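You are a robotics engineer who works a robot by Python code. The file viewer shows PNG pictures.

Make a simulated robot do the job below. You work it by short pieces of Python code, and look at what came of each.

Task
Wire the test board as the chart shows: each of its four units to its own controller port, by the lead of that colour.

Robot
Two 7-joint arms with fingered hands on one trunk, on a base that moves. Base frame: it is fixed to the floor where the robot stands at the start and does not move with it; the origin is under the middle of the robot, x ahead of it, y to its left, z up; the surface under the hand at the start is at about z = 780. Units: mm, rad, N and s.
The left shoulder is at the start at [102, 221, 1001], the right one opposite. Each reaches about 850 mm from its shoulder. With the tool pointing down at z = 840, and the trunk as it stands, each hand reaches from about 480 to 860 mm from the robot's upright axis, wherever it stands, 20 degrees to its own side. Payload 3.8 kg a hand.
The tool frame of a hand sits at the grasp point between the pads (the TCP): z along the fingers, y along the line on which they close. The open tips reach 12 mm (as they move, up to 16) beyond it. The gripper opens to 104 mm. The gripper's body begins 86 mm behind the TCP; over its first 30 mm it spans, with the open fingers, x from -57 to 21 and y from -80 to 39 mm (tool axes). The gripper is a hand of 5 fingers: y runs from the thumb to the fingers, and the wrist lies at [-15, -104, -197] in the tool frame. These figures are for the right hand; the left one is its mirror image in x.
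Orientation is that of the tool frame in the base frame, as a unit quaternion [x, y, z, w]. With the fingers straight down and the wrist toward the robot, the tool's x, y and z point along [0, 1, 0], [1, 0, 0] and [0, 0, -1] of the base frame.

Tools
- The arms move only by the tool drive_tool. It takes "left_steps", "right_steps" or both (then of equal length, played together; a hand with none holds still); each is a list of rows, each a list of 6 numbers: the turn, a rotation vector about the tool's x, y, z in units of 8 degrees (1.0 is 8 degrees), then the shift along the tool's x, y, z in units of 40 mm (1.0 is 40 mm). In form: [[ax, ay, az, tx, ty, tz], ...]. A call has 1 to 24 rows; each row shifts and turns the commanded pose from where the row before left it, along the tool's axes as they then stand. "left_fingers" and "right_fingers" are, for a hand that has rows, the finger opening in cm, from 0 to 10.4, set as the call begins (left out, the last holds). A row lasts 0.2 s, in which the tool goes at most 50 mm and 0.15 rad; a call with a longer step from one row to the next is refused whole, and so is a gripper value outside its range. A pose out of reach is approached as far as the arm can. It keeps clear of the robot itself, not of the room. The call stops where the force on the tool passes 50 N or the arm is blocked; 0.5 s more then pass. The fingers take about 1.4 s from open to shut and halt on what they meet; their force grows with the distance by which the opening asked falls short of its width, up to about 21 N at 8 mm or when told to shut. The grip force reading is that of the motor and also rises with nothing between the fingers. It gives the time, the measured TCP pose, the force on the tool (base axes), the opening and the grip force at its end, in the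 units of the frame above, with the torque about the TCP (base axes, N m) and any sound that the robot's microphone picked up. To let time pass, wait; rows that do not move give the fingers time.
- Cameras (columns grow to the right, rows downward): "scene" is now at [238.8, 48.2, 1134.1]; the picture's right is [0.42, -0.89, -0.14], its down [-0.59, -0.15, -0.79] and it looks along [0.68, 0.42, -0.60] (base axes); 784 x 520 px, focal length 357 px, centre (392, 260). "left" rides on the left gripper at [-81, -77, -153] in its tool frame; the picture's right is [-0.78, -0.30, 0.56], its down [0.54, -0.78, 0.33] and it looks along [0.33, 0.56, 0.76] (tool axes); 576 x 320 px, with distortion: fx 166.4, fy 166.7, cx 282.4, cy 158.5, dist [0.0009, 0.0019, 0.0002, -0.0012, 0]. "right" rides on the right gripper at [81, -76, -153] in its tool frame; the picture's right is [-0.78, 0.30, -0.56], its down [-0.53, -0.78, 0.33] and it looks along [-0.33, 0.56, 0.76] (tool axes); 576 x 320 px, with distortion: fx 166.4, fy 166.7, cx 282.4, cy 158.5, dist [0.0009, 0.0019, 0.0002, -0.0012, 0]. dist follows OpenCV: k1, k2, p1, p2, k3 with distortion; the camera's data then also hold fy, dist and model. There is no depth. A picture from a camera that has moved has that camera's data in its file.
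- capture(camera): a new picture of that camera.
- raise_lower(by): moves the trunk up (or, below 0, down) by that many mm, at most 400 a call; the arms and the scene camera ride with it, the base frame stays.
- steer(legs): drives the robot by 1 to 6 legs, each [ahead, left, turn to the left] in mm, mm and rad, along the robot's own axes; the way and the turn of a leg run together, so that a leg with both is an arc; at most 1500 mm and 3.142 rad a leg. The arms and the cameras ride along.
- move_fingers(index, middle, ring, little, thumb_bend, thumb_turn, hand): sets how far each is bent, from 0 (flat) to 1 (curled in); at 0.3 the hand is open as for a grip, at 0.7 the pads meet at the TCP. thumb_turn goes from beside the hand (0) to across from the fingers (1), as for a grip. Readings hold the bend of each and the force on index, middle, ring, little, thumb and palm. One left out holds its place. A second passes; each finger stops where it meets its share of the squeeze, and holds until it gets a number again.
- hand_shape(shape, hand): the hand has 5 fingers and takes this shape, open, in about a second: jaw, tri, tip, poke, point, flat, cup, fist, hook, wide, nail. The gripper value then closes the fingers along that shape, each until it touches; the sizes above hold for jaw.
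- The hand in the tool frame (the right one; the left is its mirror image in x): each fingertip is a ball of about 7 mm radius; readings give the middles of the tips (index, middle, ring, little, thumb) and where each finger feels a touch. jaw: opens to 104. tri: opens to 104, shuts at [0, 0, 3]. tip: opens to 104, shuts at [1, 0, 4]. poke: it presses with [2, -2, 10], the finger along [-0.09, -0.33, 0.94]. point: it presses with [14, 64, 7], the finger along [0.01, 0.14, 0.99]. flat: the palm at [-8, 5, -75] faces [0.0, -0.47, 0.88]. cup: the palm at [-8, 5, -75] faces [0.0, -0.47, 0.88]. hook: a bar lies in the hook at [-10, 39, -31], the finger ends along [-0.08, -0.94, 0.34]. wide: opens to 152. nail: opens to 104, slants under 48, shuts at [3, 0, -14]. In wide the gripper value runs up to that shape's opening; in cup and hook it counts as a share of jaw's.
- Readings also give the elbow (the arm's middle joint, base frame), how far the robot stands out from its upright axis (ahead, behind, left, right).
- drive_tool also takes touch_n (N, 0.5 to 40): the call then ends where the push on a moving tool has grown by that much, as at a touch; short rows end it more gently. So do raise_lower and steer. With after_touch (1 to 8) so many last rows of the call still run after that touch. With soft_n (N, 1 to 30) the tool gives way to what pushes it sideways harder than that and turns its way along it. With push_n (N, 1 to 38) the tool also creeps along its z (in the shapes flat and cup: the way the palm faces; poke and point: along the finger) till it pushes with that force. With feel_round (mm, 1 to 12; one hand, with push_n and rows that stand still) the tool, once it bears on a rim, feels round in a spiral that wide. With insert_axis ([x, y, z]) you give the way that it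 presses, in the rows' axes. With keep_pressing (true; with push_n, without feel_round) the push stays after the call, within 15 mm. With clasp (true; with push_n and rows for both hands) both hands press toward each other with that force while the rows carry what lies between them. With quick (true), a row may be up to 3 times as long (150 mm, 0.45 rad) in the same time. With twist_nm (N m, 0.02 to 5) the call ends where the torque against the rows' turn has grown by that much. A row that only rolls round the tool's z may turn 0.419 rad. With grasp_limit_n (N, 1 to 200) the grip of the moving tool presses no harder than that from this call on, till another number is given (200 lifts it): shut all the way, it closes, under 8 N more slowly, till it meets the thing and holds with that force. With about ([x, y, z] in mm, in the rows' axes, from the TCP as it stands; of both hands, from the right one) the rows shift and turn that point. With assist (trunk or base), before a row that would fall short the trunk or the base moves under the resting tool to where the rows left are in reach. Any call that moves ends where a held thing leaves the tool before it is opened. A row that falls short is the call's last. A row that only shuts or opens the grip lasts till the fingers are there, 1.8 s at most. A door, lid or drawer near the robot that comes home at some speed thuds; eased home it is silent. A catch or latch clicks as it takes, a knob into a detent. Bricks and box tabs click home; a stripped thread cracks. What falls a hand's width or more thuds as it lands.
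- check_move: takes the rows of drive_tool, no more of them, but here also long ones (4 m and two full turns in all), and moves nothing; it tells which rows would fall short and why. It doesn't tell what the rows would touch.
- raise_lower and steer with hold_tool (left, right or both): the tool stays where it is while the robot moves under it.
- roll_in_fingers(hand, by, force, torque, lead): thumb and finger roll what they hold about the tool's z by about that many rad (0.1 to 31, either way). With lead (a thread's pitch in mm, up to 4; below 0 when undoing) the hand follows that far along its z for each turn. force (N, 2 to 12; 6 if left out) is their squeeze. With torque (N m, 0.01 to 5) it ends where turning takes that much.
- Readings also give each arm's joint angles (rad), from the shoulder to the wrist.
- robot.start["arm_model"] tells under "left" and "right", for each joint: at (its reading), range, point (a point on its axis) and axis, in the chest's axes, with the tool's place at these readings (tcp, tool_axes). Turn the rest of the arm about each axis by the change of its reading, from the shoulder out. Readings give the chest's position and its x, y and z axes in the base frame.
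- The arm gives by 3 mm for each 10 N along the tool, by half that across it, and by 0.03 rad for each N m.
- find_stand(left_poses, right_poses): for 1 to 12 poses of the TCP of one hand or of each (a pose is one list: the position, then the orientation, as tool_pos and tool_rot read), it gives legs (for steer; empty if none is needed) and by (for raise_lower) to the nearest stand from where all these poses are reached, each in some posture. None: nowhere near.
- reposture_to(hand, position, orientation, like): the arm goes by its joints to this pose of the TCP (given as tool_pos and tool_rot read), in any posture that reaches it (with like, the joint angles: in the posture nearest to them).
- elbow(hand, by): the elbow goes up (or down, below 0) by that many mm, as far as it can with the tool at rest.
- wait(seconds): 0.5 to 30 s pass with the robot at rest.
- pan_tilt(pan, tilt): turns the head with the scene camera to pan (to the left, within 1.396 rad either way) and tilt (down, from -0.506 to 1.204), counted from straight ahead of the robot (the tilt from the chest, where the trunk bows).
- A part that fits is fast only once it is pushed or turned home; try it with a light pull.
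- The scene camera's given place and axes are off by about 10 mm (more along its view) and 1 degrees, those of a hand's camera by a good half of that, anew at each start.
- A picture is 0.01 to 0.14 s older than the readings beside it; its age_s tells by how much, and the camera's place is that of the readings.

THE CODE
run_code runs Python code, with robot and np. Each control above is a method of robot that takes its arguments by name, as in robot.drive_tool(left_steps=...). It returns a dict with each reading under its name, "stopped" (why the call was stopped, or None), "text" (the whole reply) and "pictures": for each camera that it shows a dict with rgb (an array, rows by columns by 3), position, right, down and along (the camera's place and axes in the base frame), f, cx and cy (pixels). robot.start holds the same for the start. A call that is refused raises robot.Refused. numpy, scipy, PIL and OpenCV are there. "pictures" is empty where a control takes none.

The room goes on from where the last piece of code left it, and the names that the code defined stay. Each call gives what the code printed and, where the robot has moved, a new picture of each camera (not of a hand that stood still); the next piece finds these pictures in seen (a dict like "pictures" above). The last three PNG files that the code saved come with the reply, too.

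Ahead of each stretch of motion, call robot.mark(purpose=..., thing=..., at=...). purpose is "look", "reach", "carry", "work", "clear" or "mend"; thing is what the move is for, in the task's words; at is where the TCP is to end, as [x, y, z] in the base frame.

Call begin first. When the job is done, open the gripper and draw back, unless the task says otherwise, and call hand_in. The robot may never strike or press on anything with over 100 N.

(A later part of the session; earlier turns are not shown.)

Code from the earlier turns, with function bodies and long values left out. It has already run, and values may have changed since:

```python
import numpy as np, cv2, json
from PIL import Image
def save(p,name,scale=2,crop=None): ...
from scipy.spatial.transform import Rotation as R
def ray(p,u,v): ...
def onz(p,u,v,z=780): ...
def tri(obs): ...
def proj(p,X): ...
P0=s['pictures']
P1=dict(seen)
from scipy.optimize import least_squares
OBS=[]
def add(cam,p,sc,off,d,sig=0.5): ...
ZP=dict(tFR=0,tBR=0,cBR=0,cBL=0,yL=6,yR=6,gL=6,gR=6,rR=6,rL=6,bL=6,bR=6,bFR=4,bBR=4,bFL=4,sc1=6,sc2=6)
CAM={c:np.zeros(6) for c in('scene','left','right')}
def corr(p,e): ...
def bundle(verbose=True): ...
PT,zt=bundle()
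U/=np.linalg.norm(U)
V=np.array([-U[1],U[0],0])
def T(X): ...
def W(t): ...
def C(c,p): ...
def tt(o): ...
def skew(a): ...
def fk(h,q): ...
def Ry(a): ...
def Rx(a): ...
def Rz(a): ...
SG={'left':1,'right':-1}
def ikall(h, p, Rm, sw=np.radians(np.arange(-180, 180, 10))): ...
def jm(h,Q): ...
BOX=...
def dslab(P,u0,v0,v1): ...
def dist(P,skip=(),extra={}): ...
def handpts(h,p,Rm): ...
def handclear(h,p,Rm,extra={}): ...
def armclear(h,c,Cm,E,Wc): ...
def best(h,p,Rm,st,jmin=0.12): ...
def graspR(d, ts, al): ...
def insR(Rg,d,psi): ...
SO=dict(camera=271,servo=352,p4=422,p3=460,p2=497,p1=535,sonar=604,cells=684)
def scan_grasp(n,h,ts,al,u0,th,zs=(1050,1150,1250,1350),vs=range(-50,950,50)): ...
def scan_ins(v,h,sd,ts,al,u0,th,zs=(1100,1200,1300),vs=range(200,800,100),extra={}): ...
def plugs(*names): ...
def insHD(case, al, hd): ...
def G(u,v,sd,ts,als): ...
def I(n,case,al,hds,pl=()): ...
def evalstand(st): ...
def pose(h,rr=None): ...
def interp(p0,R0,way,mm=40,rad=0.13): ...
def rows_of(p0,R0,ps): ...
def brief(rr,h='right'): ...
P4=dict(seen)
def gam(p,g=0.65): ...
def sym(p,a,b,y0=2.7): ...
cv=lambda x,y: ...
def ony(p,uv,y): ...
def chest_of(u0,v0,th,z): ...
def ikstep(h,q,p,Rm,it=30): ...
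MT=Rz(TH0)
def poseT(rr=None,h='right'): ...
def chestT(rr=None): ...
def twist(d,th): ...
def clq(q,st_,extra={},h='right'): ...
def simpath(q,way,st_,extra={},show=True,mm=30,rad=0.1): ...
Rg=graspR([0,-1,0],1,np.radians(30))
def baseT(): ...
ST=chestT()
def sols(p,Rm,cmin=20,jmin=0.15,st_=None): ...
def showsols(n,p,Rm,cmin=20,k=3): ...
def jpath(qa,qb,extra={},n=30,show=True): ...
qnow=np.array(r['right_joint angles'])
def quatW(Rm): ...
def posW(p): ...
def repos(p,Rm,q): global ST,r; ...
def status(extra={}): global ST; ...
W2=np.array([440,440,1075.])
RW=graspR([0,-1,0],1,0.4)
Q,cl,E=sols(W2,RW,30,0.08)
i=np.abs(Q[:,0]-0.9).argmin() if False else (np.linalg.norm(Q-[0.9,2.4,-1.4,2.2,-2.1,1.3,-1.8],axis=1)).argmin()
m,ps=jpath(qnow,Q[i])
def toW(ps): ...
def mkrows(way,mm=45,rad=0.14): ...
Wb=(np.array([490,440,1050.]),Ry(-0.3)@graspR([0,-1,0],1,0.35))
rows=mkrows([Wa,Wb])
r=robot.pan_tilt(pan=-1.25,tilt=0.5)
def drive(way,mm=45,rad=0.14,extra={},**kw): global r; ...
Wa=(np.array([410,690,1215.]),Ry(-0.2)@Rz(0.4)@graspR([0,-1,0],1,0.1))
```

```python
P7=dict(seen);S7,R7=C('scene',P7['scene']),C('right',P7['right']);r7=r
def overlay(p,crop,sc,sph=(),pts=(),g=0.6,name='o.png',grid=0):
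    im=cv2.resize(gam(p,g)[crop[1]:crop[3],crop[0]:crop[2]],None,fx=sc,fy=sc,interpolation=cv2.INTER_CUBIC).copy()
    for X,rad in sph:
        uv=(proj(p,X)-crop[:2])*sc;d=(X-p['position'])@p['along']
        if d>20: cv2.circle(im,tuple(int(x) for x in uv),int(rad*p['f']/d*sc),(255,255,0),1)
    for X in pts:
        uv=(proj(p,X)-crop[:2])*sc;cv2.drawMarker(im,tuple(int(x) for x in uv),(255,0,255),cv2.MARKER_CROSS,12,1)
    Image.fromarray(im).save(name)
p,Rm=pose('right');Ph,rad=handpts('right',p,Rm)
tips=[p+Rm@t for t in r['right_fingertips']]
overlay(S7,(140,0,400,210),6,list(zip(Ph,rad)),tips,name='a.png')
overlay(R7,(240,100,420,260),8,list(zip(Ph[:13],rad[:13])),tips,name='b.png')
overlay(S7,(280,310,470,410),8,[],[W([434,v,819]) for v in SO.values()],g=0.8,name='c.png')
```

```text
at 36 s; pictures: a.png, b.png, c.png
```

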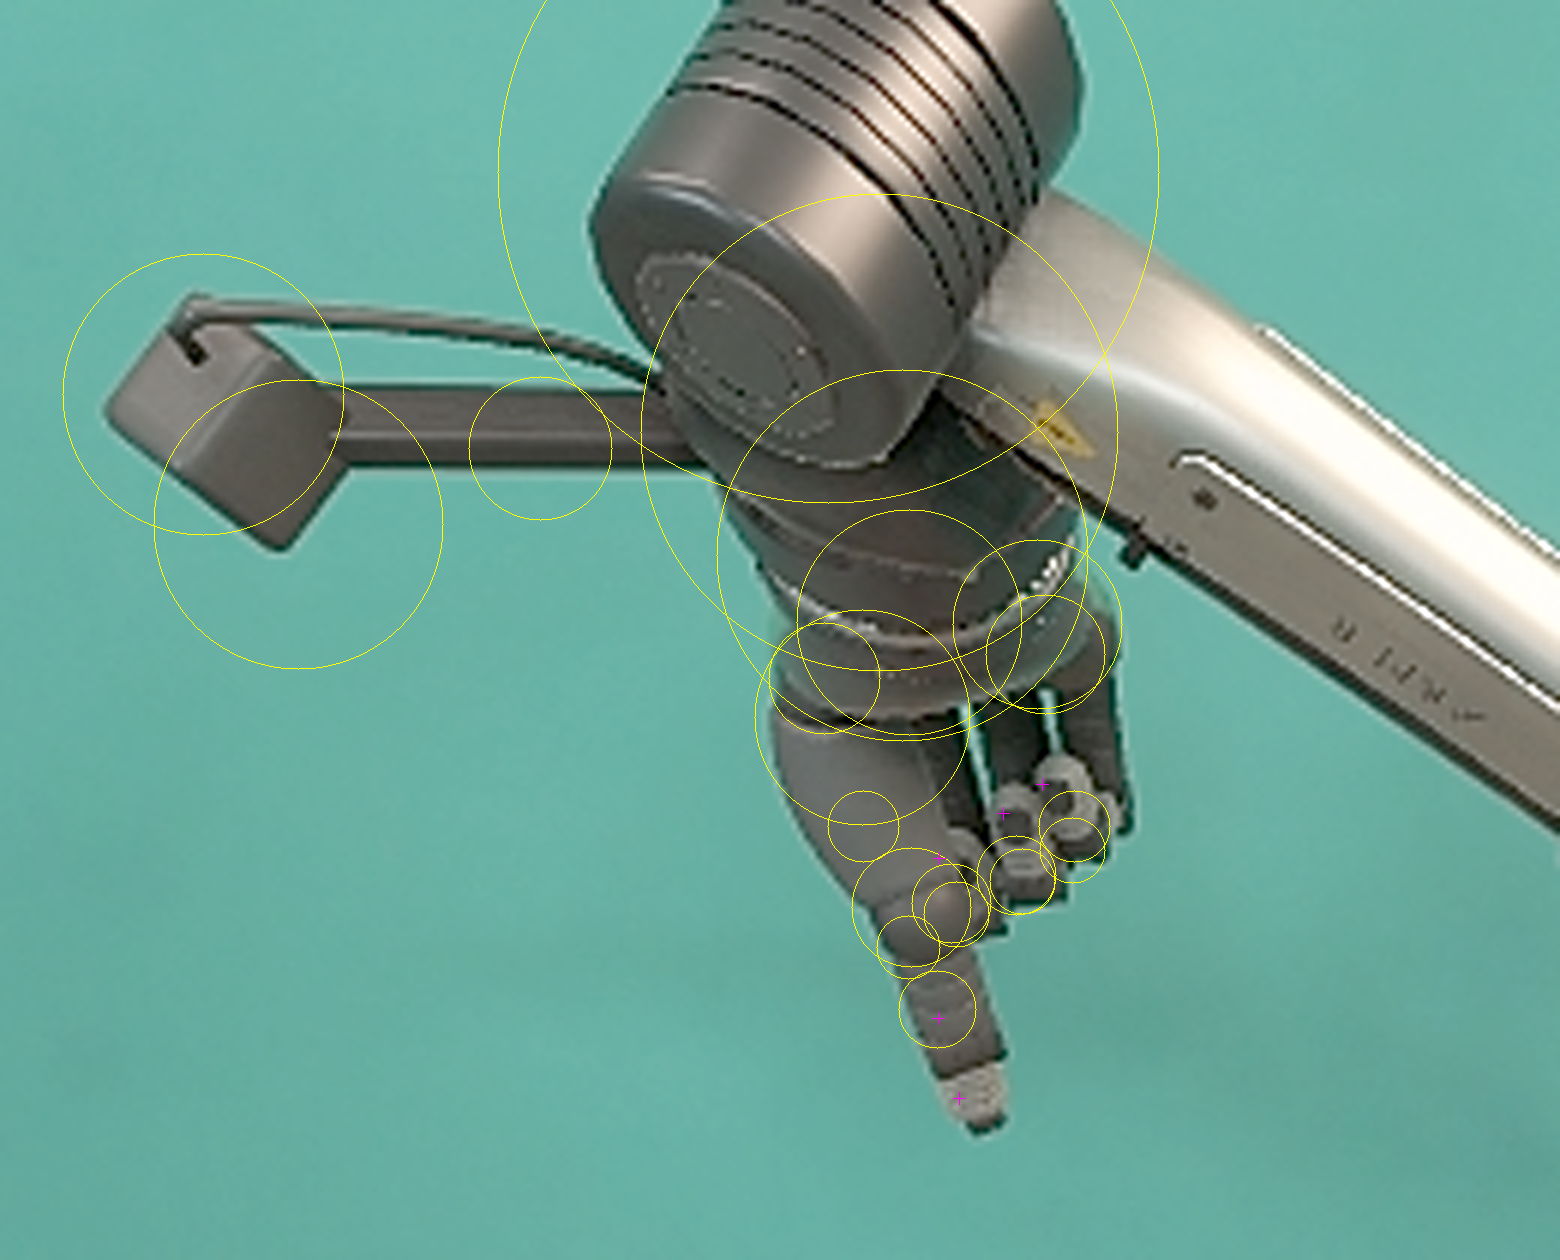

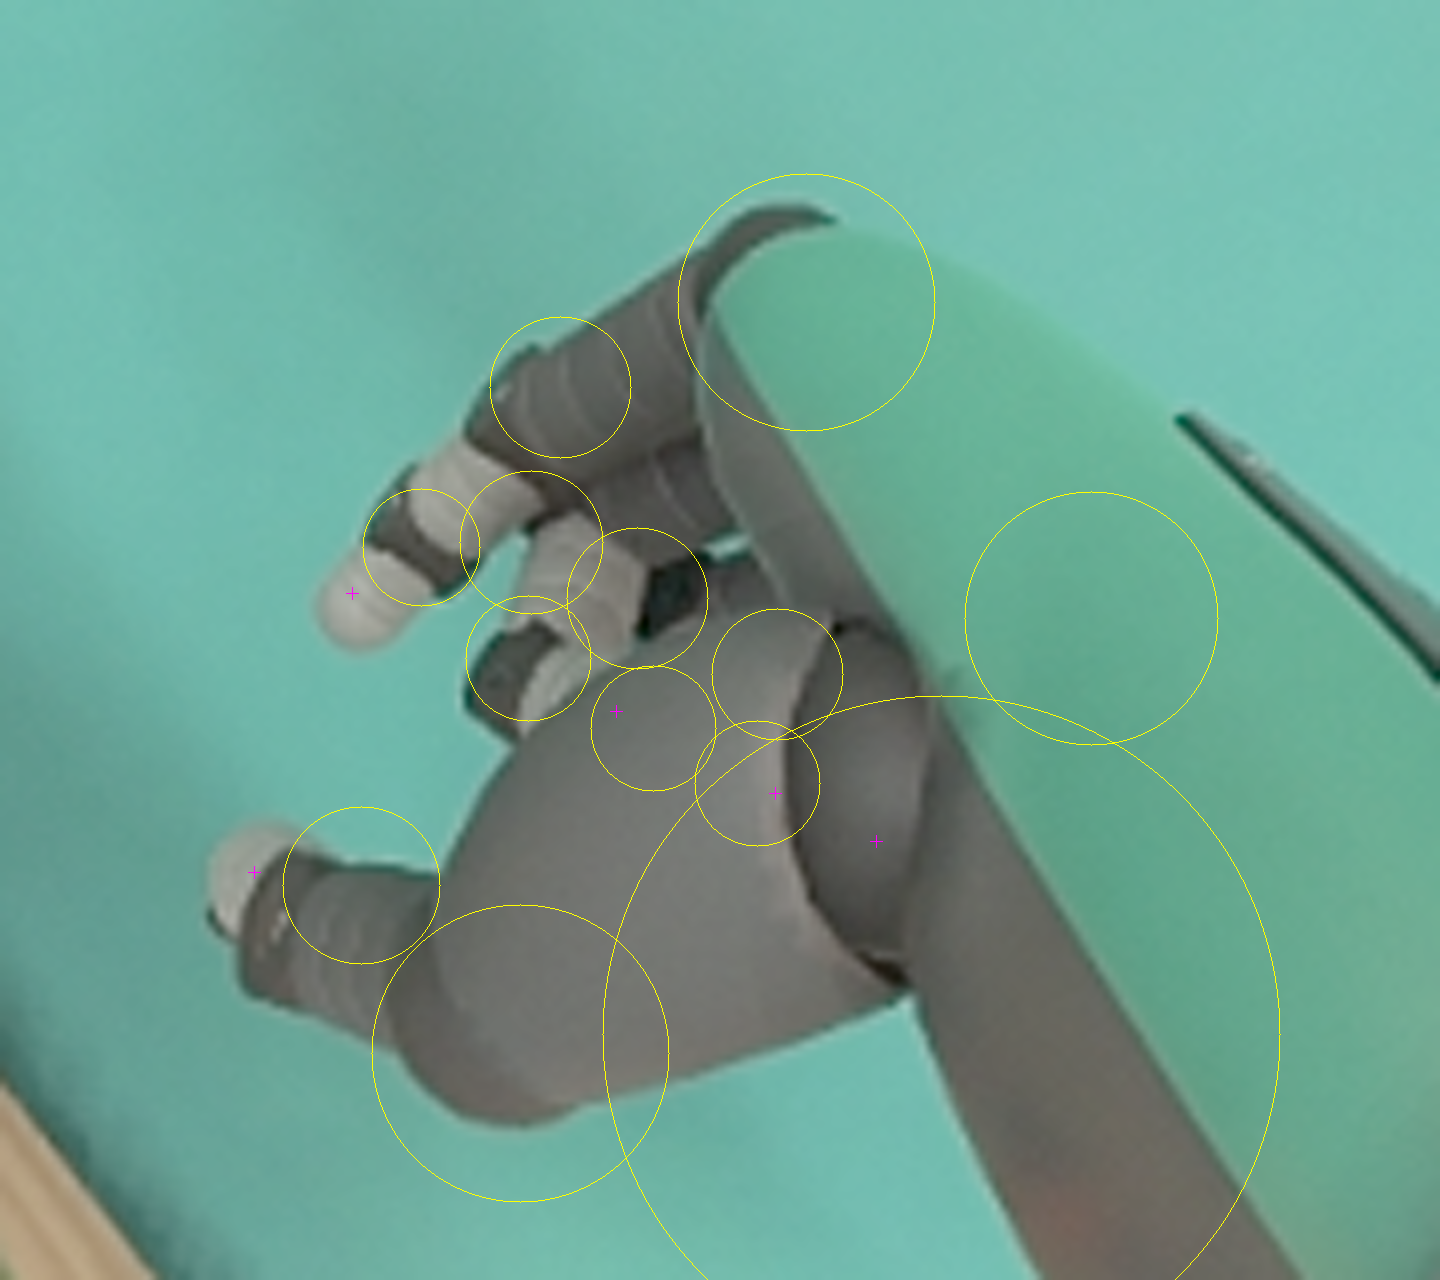

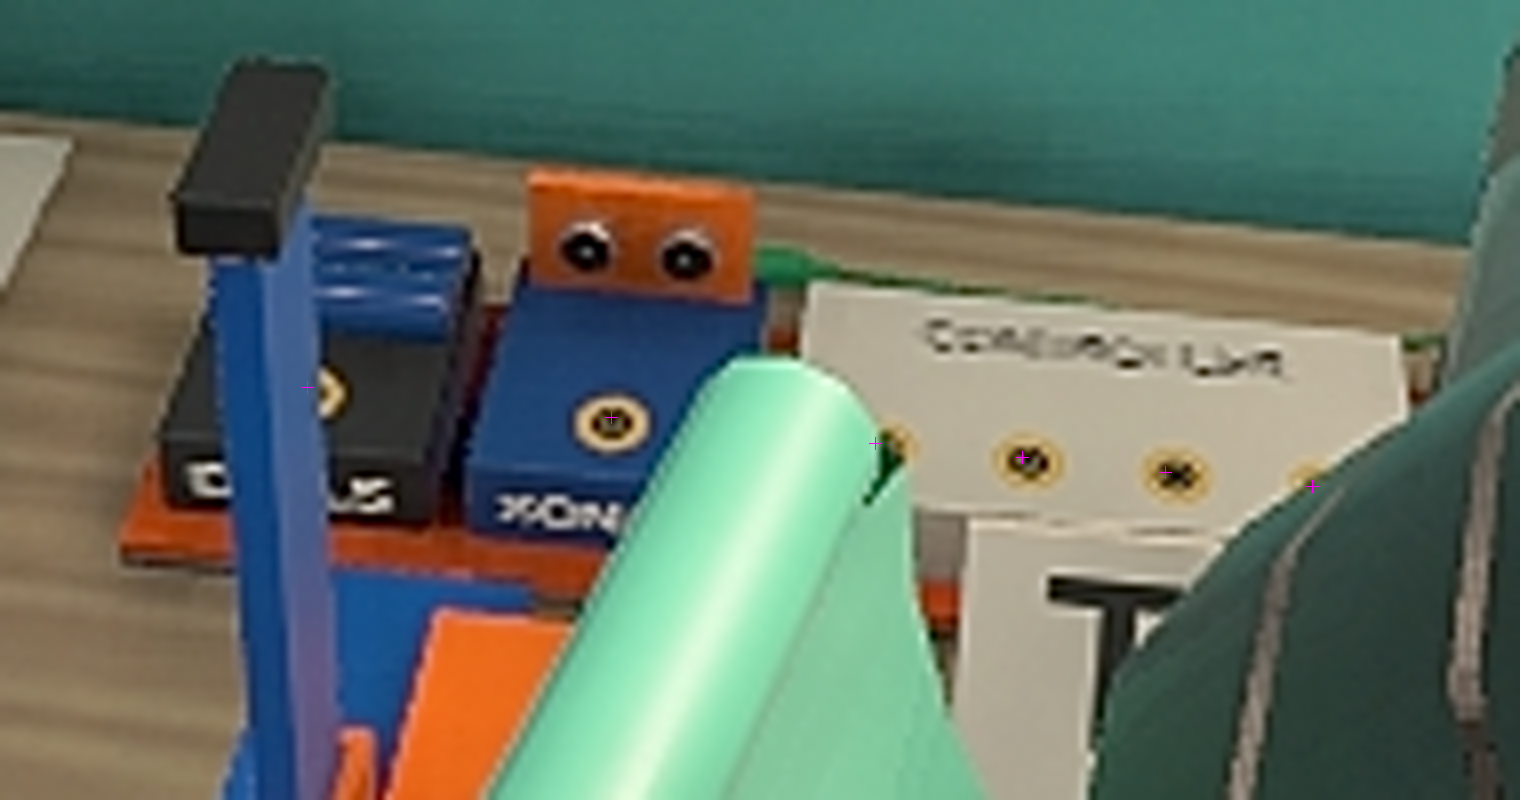

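```python
HS=np.array([(2,21,-12,7.5),(4,33,-35,9),(6,26,-78,13),(0,-31,-14,8.5),(0,-46,-48,11),(0,-38,-90,21),(-11,24,-32,9),(-29,22,-37,9),(-47,20,-48,8.5),(-10,2,-30,8),(-27,0,-39,8),(-42,0,-46,7.5),(-44,16,-82,14),(-15,5,-95,22),(-40,-20,-100,18),(-15,-45,-125,34),(-15,-71,-153,38),(86,-83,-163,21),(45,-80,-165,10),(20,-80,-165,10),(-15,-104,-197,48)],float)
def armclear(h,c,Cm,E,Wc):
    Sh=c+Cm@np.array([39.7,221.1*SG[h],0]);E=c+E@Cm.T;Wc=c+Cm@Wc
    t=np.linspace(0,1,9)[None,:,None]
    P=np.concatenate([Sh+(E[:,None]-Sh)*t,E[:,None]+(Wc-E[:,None])*t],1);rad=np.r_[[80,65,60,58,55,55,55,58,65],[65,55,40,36,35,35,35,38,48]]
    D=dist(P);return (np.min(list(D.values()),0)-rad).min(1),E
def near(p,Rm,qref,cmin=25,jmin=0.1):
    Q,cl,E=sols(p,Rm,cmin,jmin);i=np.linalg.norm(Q-qref,axis=1).argmin();print('  pick',Q[i].round(2).tolist(),'cl %.0f'%cl[i],E[i]);return Q[i]
qnow=np.array(r['right_joint angles'])
W2=np.array([450,370,965.]);RW=graspR([0,-1,0],1,0.4)
q2=near(W2,RW,[0.8,2.3,-1.5,2.1,-2.2,1.0,-1.6]);m,ps=jpath(qnow,q2);simpath(q2,[(np.array([525,172,850.]),Rg),(np.array([531,165,789.]),Rg)],ST)
if min(m[0],m[1][0])>50: repos(W2,RW,q2)
```

```text
pick [-1.01, 0.48, 1.28, 2.18, -2.67, 1.58, -2.48] cl 30 [ 118.6  200.8 1097.3]
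  jpath arm -59 hand 36 ('tower', 20) tcp [[408.0, 688.0, 1216.0], [347.0, 785.0, 1221.0], [283.0, 846.0, 1149.0], [298.0, 812.0, 1040.0], [387.0, 629.0, 933.0]]
   -> [525. 172. 850.] q [-1.03, 0.43, 1.19, 1.53, -2.73, 0.95, -2.74] elbow [ 103.9  196.  1095.1] arm -6 (end -6) hand 21 ('fcam', 3) err 0.0
   -> [531. 165. 789.] q [-0.92, 0.47, 1.09, 1.34, -2.82, 0.82, -2.71] elbow [ 116.1  214.4 1071.3] arm -28 (end -28) hand 9 ('table', 0) err 0.0
at 36 s; pictures: none, as the robot has not moved
```

```python
for W2,al in[([450,370,965.],0.4),([470,350,960.],0.3),([480,330,940.],0.4),([490,280,920.],0.5)]:
    W2=np.array(W2);RW=graspR([0,-1,0],1,al)
    q2=near(W2,RW,[0.8,2.3,-1.7,2.1,-2.2,1.0,-1.6],40,0.03);m,ps=jpath(qnow,q2);simpath(q2,[(np.array([525,172,850.]),Rg),(np.array([531,165,789.]),Rg)],ST)
```

```text
pick [0.81, 2.48, -1.56, 2.18, -2.24, 0.93, -1.69] cl 128 [ 176.3  259.5 1375.5]
  jpath arm 93 hand 84 ('tower', 17) tcp [[408.0, 688.0, 1216.0], [431.0, 663.0, 1111.0], [444.0, 604.0, 1025.0], [450.0, 524.0, 971.0], [451.0, 437.0, 953.0]]
   -> [525. 172. 850.] q [1.02, 2.19, -2.19, 1.53, -2.58, 0.49, -1.58] elbow [ 225.4  258.4 1293.7] arm 117 (end 117) hand 21 ('fcam', 3) err 0.0
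   -> [531. 165. 789.] q [1.26, 2.05, -2.47, 1.34, -2.69, 0.46, -1.44] elbow [ 244.7  268.2 1241.5] arm 58 (end 58) hand 9 ('table', 0) err 0.0
  pick [0.87, 2.51, -1.65, 2.09, -2.22, 0.76, -1.75] cl 144 [ 166.3  246.9 1370. ]
  jpath arm 103 hand 84 ('wall', 1) tcp [[408.0, 688.0, 1216.0], [437.0, 665.0, 1107.0], [455.0, 605.0, 1016.0], [464.0, 519.0, 959.0], [468.0, 424.0, 943.0]]
   -> [525. 172. 850.] q [1.07, 2.22, -2.19, 1.53, -2.56, 0.51, -1.65] elbow [ 219.6  250.3 1289.2] arm 117 (end 117) hand 24 ('fcam', 3) err 0.0
   -> [531. 165. 789.] q [1.32, 2.08, -2.47, 1.34, -2.67, 0.47, -1.52] elbow [ 238.6  260.1 1237.7] arm 58 (end 58) hand 9 ('table', 0) err 0.0
  pick [0.82, 2.42, -1.68, 2.03, -2.3, 0.79, -1.7] cl 140 [ 188.1  261.  1363.9]
  jpath arm 95 hand 74 ('wall', 1) tcp [[408.0, 688.0, 1216.0], [439.0, 667.0, 1104.0], [460.0, 606.0, 1008.0], [472.0, 516.0, 946.0], [478.0, 413.0, 924.0]]
   -> [525. 172. 850.] q [1.01, 2.19, -2.19, 1.53, -2.58, 0.49, -1.58] elbow [ 225.8  259.  1294. ] arm 117 (end 117) hand 21 ('fcam', 3) err 0.0
   -> [531. 165. 789.] q [1.26, 2.05, -2.47, 1.34, -2.69, 0.46, -1.43] elbow [ 245.2  268.8 1241.7] arm 58 (end 58) hand 9 ('table', 0) err 0.0
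  pick [0.83, 2.37, -1.8, 1.94, -2.4, 0.77, -1.69] cl 139 [ 198.   261.7 1352. ]
  jpath arm 93 hand 50 ('fcam', 3) tcp [[408.0, 688.0, 1216.0], [445.0, 667.0, 1098.0], [471.0, 601.0, 995.0], [485.0, 499.0, 925.0], [490.0, 379.0, 901.0]]
   -> [525. 172. 850.] q [1.01, 2.19, -2.19, 1.53, -2.58, 0.49, -1.58] elbow [ 225.5  258.6 1293.8] arm 117 (end 117) hand 25 ('fcam', 3) err 0.0
   -> [531. 165. 789.] q [1.26, 2.05, -2.47, 1.34, -2.69, 0.46, -1.44] elbow [ 244.9  268.5 1241.6] arm 58 (end 58) hand 9 ('table', 0) err 0.0
at 36 s; pictures: none, as the robot has not moved
```

```python
W2=np.array([480,330,945.]);RW=graspR([0,-1,0],1,0.4)
q2=near(W2,RW,[0.75,2.4,-1.65,2.03,-2.3,0.79,-1.65],40,0.06)
repos(W2,RW,q2)
```

```text
pick [0.73, 2.43, -1.65, 2.03, -2.28, 0.74, -1.66] cl 142 [ 189.9  274.1 1377.2]
stop: None t 39.2 tcpT [481.1 330.4 943.9] z-axis [0.0, -0.39, -0.92] F [-0.3 -0.5  0.5] w 27.4 grip 0.1 [0.0, 0.1, 0.1, 0.0, 0.1, 0.0]
   q [0.693, 2.423, -1.648, 2.033, -2.292, 0.721, -1.623] elbow [ 193.6  282.5 1382.7] armcl 142 hand 74 ('wall', 1) chest [-212.2  459.9 1223.3]
   ['stops so far: 1']
at 39 s; pictures: scene, right
```

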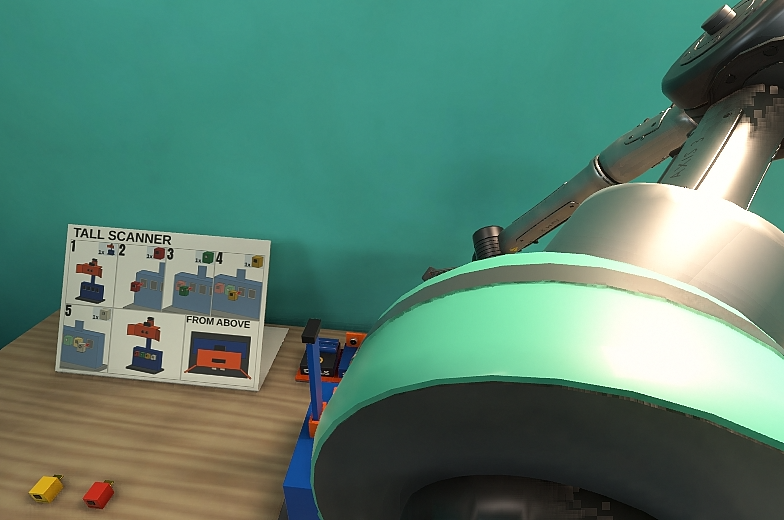

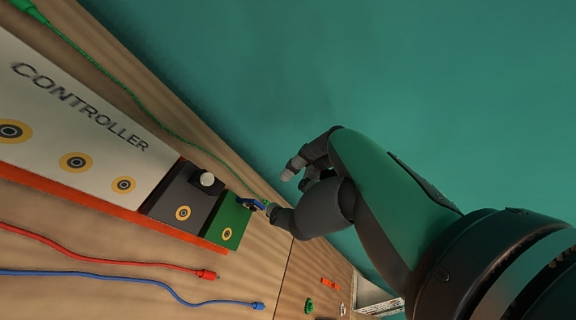

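```python
P8=dict(seen);R8=C('right',P8['right']);r8=r
allp=[PT[n] for n in list(SO)+['gL','gR','rR','rL','bR','bL','bFR','bBR','bFL']]
overlay(R8,(0,100,290,320),6,[],allp,g=0.7,name='a.png')
overlay(R7,(135,190,300,320),9,[],allp,g=0.7,name='b.png')
```

```text
at 39 s; pictures: a.png, b.png
```

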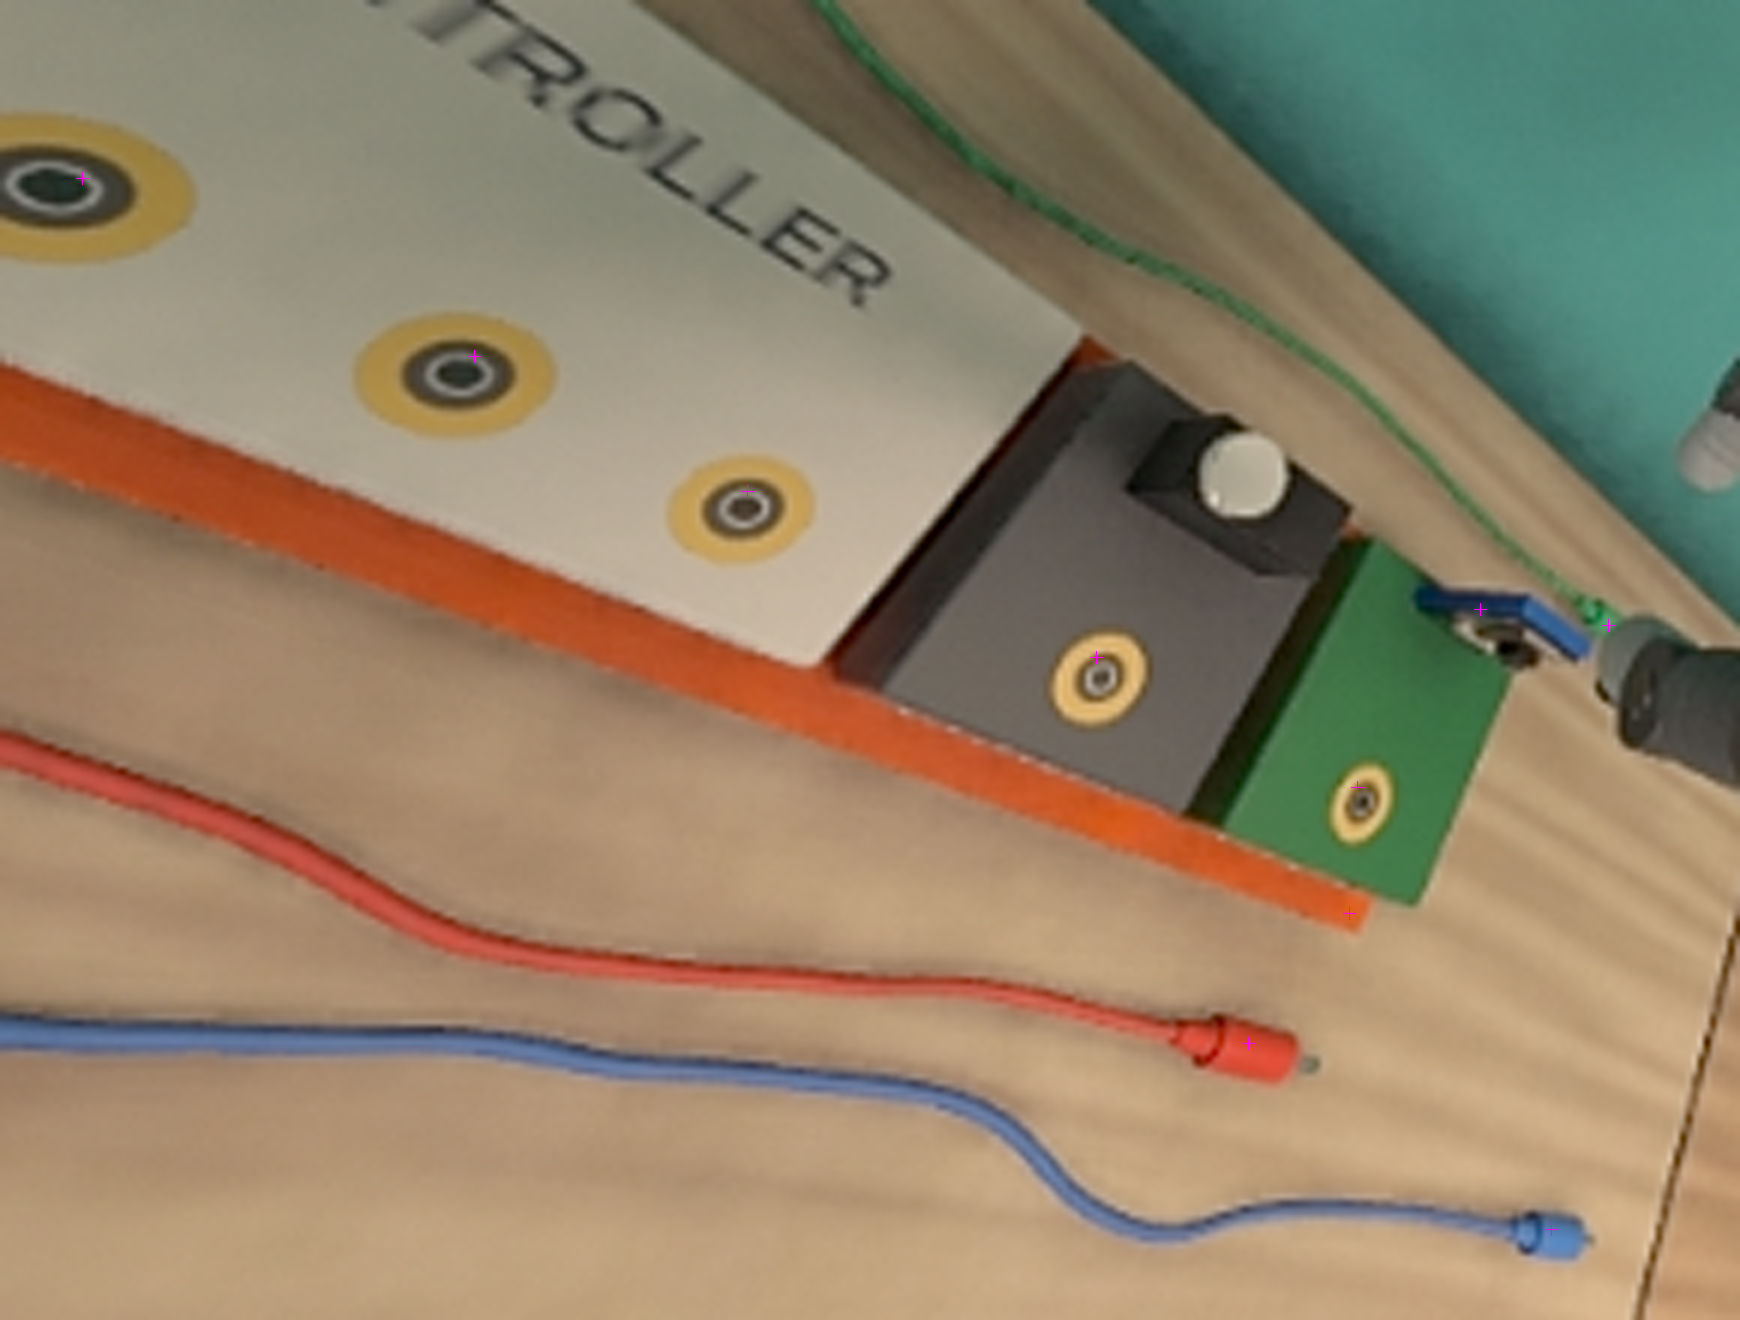

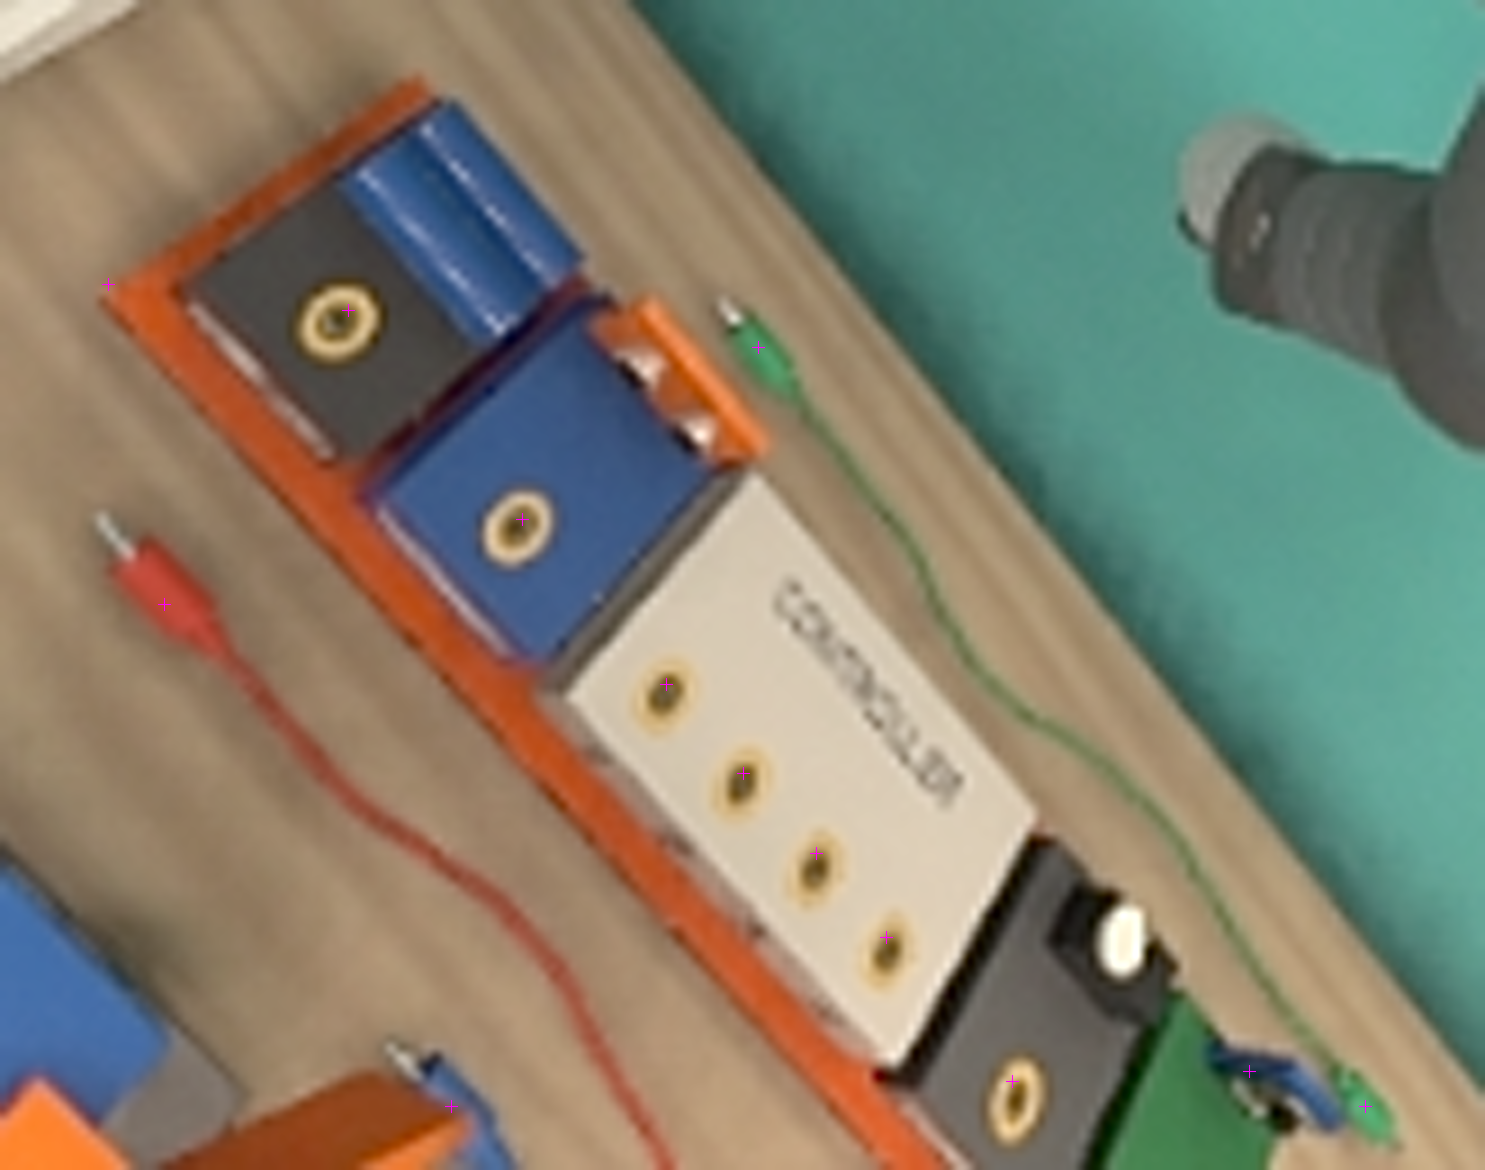

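```python
OLD={id(o[1]) for o in OBS}
add('right',P8['right'],6,(0,100),dict(p2=(54,186),p3=(458,374),p4=(742,509),servo=(1099,678),camera=(1361,803),rR=(1252,1050),bR=(1555,1236),bFR=(1359,932)),0.3)
add('right',P7['right'],9,(135,190),dict(cells=(339,321),sonar=(517,526),p1=(665,692),p2=(741,781),p3=(815,867),p4=(887,952),servo=(1016,1099),gL=(762,356),gR=(1367,1108),rL=(163,588),bFL=(100,297)),0.3)
add('scene',P7['scene'],8,(280,310),dict(sonar=(611,423),p2=(1029,463),p3=(1176,474),bFL=(120,547),tower=(255,125)),0.4)
TIPS=[]  # (pic, base-frame point, u, v)
p,Rm=pose('right',r7)
TIPS+=[(P7['right'],p+Rm@r7['right_fingertips'][0],240+362/8,100+605/8),(P7['right'],p+Rm@r7['right_fingertips'][4],240+262/8,100+876/8)]
def bundle(verbose=True):
    names=sorted({o[2] for o in OBS});X0=[]
    for n in names:
        ob=[(o[1],o[3],o[4]) for o in OBS if o[2]==n]
        X0.append(PT[n] if n in PT else tri(ob)[0] if len(ob)>1 else onz(*ob[0],800))
    cs=['scene','left','right'];idx={n:i for i,n in enumerate(names)};sk=np.array([1,1,1,.001,.001,.001]);so=[idx[n] for n in SO]
    def f(x):
        E={c:x[6*i:6*i+6]*sk for i,c in enumerate(cs)};zt=x[18];off=x[19:23];X=x[23:].reshape(-1,3)
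        Xo=(X-[600,400,0])@Rz(off[3]/1000).T+[600,400,0]+off[:3]
        cache={};res=[]
        for c,p,n,u,v,sg in OBS:
            if id(p) not in cache: cache[id(p)]=corr(p,E[c])
            res+=list((proj(cache[id(p)],(Xo if id(p) in OLD else X)[idx[n]])-[u,v])/sg)
        for p,Xp,u,v in TIPS: res+=list((proj(corr(p,E['right']),Xp)-[u,v])/0.5)
        for c in cs:
            k=1 if c=='scene' else .55
            res+=list(E[c][:3]/(k*np.array([6,6,10])))+list(E[c][3:]/(k*.012))
        res+=list(off/[3,3,1,3]);res.append((zt-780)/3)
        for n,h in ZP.items():
            if n in idx: res.append((X[idx[n],2]-zt-h)/.7)
        Sx=X[so];res+=list((Sx[:,2]-Sx[:,2].mean())/.3);uu=Sx@U;vv=Sx@V;res+=list((uu-np.polyval(np.polyfit(vv,uu,1),vv))/.2)
        res+=list((X[:,2]-850)/500)
        return np.array(res)
    o=least_squares(f,np.r_[np.ravel([CAM[c]/sk for c in cs]),780,np.zeros(4),np.ravel(X0)],loss='soft_l1')
    for i,c in enumerate(cs): CAM[c]=o.x[6*i:6*i+6]*sk
    if verbose:
        print('cost %.1f zt %.1f'%(o.cost,o.x[18]),'off',o.x[19:23],'right cam',o.x[12:18])
        rr=o.fun[:2*len(OBS)].reshape(-1,2)
        print([(ob[0],ob[2],(e*ob[5]).round(1)) for ob,e in zip(OBS,rr) if np.hypot(*e)>2.5],'tips',o.fun[2*len(OBS):2*len(OBS)+2*len(TIPS)]*.5)
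    return {n:o.x[23:].reshape(-1,3)[i] for n,i in idx.items()},o.x[18]
PT,zt=bundle()
print({n:T(PT[n]).round(1).tolist() for n in list(SO)+['gL','gR','rR','rL','bR','bL','yR','yL','bFR','bFL','cTR','cTL']})
R7,R8,R1=C('right',P7['right']),C('right',P8['right']),C('right',P1['right']);L1=C('left',P1['left']);L4=C('left',P4['left'])
print('wing',tt([(R7,135+378/9,190+1068/9),(R1,75/6,20+568/6)]),tt([(R7,135+470/9,190+1125/9),(L4,432/3,348/3),(L1,230+440/6,80+610/6)]),tt([(R7,135+378/9,190+1068/9),(L4,468/3,356/3),(L1,230+465/6,80+620/6)]))
zs=PT['p3'][2]
print('ctrl FR,BR',T(onz(R8,815/6,100+665/6,zs)),T(onz(R8,1085/6,100+335/6,zs)),'cam unit',[T(onz(R8,x/6,100+y/6,zs)) for x,y in[(1222,830),(1415,905),(1372,540)]],'servo',[T(onz(R8,x/6,100+y/6,zs)) for x,y in[(885,690),(1180,812)]])
print('ring dia',np.linalg.norm(onz(R8,355/6,100+374/6,zs)-onz(R8,556/6,100+374/6,zs)),np.linalg.norm(onz(R8,402/6,100+374/6,zs)-onz(R8,516/6,100+374/6,zs)),np.linalg.norm(onz(R8,438/6,100+374/6,zs)-onz(R8,480/6,100+374/6,zs)))
```

```text
cost 47.2 zt 785.1 off [ 0.3  0.6 -2.5 -0.4] right cam [  0.4  -2.6   4.8 -13.8   3.8 -14.1]
[] tips [-0.1 -0.8  0.2  0.3]
{'camera': [432.8, 271.2, 821.2], 'servo': [432.0, 351.3, 821.2], 'p4': [431.2, 421.5, 821.2], 'p3': [430.9, 459.5, 821.2], 'p2': [430.5, 497.5, 821.2], 'p1': [430.1, 535.7, 821.3], 'sonar': [429.3, 605.2, 821.2], 'cells': [428.5, 684.4, 821.2], 'gL': [525.3, 576.6, 791.3], 'gR': [530.5, 166.5, 790.6], 'rR': [373.2, 242.8, 790.6], 'rL': [369.6, 654.1, 791.0], 'bR': [344.1, 82.9, 790.7], 'bL': [341.1, 493.3, 791.1], 'yR': [29.8, 54.6, 791.0], 'yL': [26.1, 465.7, 791.2], 'bFR': [405.9, 225.9, 790.3], 'bFL': [399.9, 727.0, 789.3], 'cTR': [206.3, 93.8, 1047.3], 'cTL': [205.3, 515.3, 1045.8]}
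wing (array([331.4, 540.8, 841.9]), [1.5, 1.5]) (array([330.2, 540.6, 902.1]), [0.2, 1.9, 2.0]) (array([335.2, 539.6, 843.9]), [2.9, 5.0, 4.0])
ctrl FR,BR [414.4 396.7 821.2] [489.2 397.3 821.2] cam unit [array([415.1, 305.4, 821.2]), array([416.4, 238.2, 821.2]), array([490.3, 307.4, 821.2])] servo [array([415. , 384.7, 821.2]), array([415.2, 317.6, 821.2])]
ring dia 18.137600007540662 10.307140206410503 3.7944917885629468
at 39 s; pictures: none, as the robot has not moved
```

```python
BOX.update(board=(413,492,236,720,780,822),plate=(400,505,226,728,780,791),table=(0,575,0,1400,755,784),wingB=(298,335,537,570,780,903))
for k in('fsonar','fservo','fcam','fcells'): BOX[k]=BOX[k][:5]+(BOX[k][5]+2,)
PP=np.array([0.4,-0.6,4.0])
def at(pp,Rm): return (np.array(pp,float)-Rm@PP,Rm)
g=T(PT['gR'])
way=[(np.array([515,225,895.]),Rg),at([g[0],g[1]+4,826],Rg)]
simpath(r['right_joint angles'],way+[at([g[0],g[1]+4,791],Rg)],ST)
drive(way,mm=35)
```

```text
-> [515. 225. 895.] q [0.75, 2.26, -1.92, 1.74, -2.47, 0.58, -1.58] elbow [ 222.   281.3 1341.8] arm 137 (end 137) hand 30 ('fcam', 3) err 0.0
   -> [531.1 172.2 829.7] q [0.97, 2.08, -2.25, 1.46, -2.64, 0.44, -1.4] elbow [ 245.8  280.4 1282.4] arm 93 (end 93) hand 23 ('wall', 1) err 0.0
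   -> [531.1 172.2 794.7] q [1.11, 1.99, -2.41, 1.37, -2.71, 0.44, -1.3] elbow [ 256.1  287.  1253.3] arm 61 (end 61) hand 13 ('table', 0) err 0.0
stop: None t 41.2 tcpT [528.8 173.4 830.7] z-axis [-0.0, -0.5, -0.87] F [-0.5 -0.   0.1] w 27.4 grip 0.0 [0.1, 0.1, 0.0, 0.0, 0.1, 0.0]
   q [0.93, 2.075, -2.234, 1.468, -2.653, 0.435, -1.367] elbow [ 250.3  282.7 1286.3] armcl 95 hand 25 ('wall', 1) chest [-212.2  459.9 1223.4]
   ['stops so far: 1']
   err [-2.4  1.2  1. ] rot 0.005
at 41 s; pictures: scene, right
```

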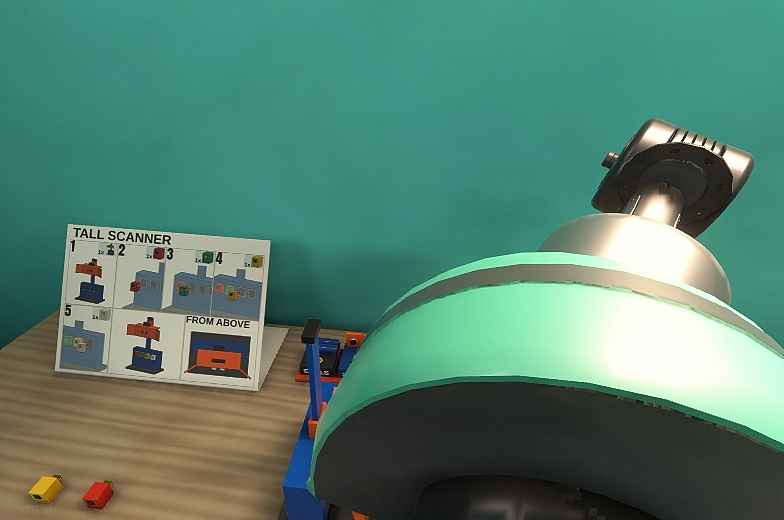

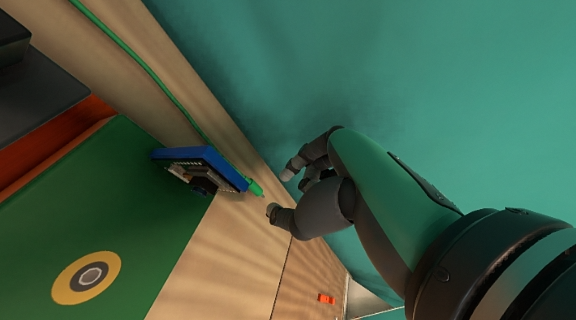

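```python
P9=dict(seen);R9=C('right',P9['right']);r9=r
S0=C('scene',P0['scene']);save(P0['scene'],'a.png',16,(510,400,585,435))
def plugmodel(c,d,n=24):
    d=np.array(d,float)/np.linalg.norm(d);a=np.cross(d,[0.3,0.2,1]);a/=np.linalg.norm(a);b=np.cross(d,a);t=np.linspace(0,2*np.pi,n)
    return [c+d*s_+rad*(np.cos(t)[:,None]*a+np.sin(t)[:,None]*b) for s_,rad in PM]
PM=[(-24,3.5),(-14,6.3),(14,6.3),(14,2),(28,2)]
def view(p,crop,sc,name,curves=(),pts=(),g=0.7):
    im=cv2.resize(gam(p,g)[crop[1]:crop[3],crop[0]:crop[2]],None,fx=sc,fy=sc,interpolation=cv2.INTER_CUBIC).copy()
    for cu in curves:
        uv=np.array([(proj(p,X)-crop[:2])*sc for X in cu]);cv2.polylines(im,[uv.round().astype(np.int32)],False,(255,0,255),1,cv2.LINE_AA)
    for X in pts:
        uv=(proj(p,X)-crop[:2])*sc;cv2.drawMarker(im,tuple(int(round(x)) for x in uv),(0,255,255),cv2.MARKER_CROSS,14,1)
    Image.fromarray(im).save(name)
view(R9,(215,150,315,230),14,'b.png',plugmodel(PT['gR'],-V))
view(R9,(30,230,150,320),10,'c.png',[],[PT['camera']])
```

```text
at 41 s; pictures: a.png, b.png, c.png
```

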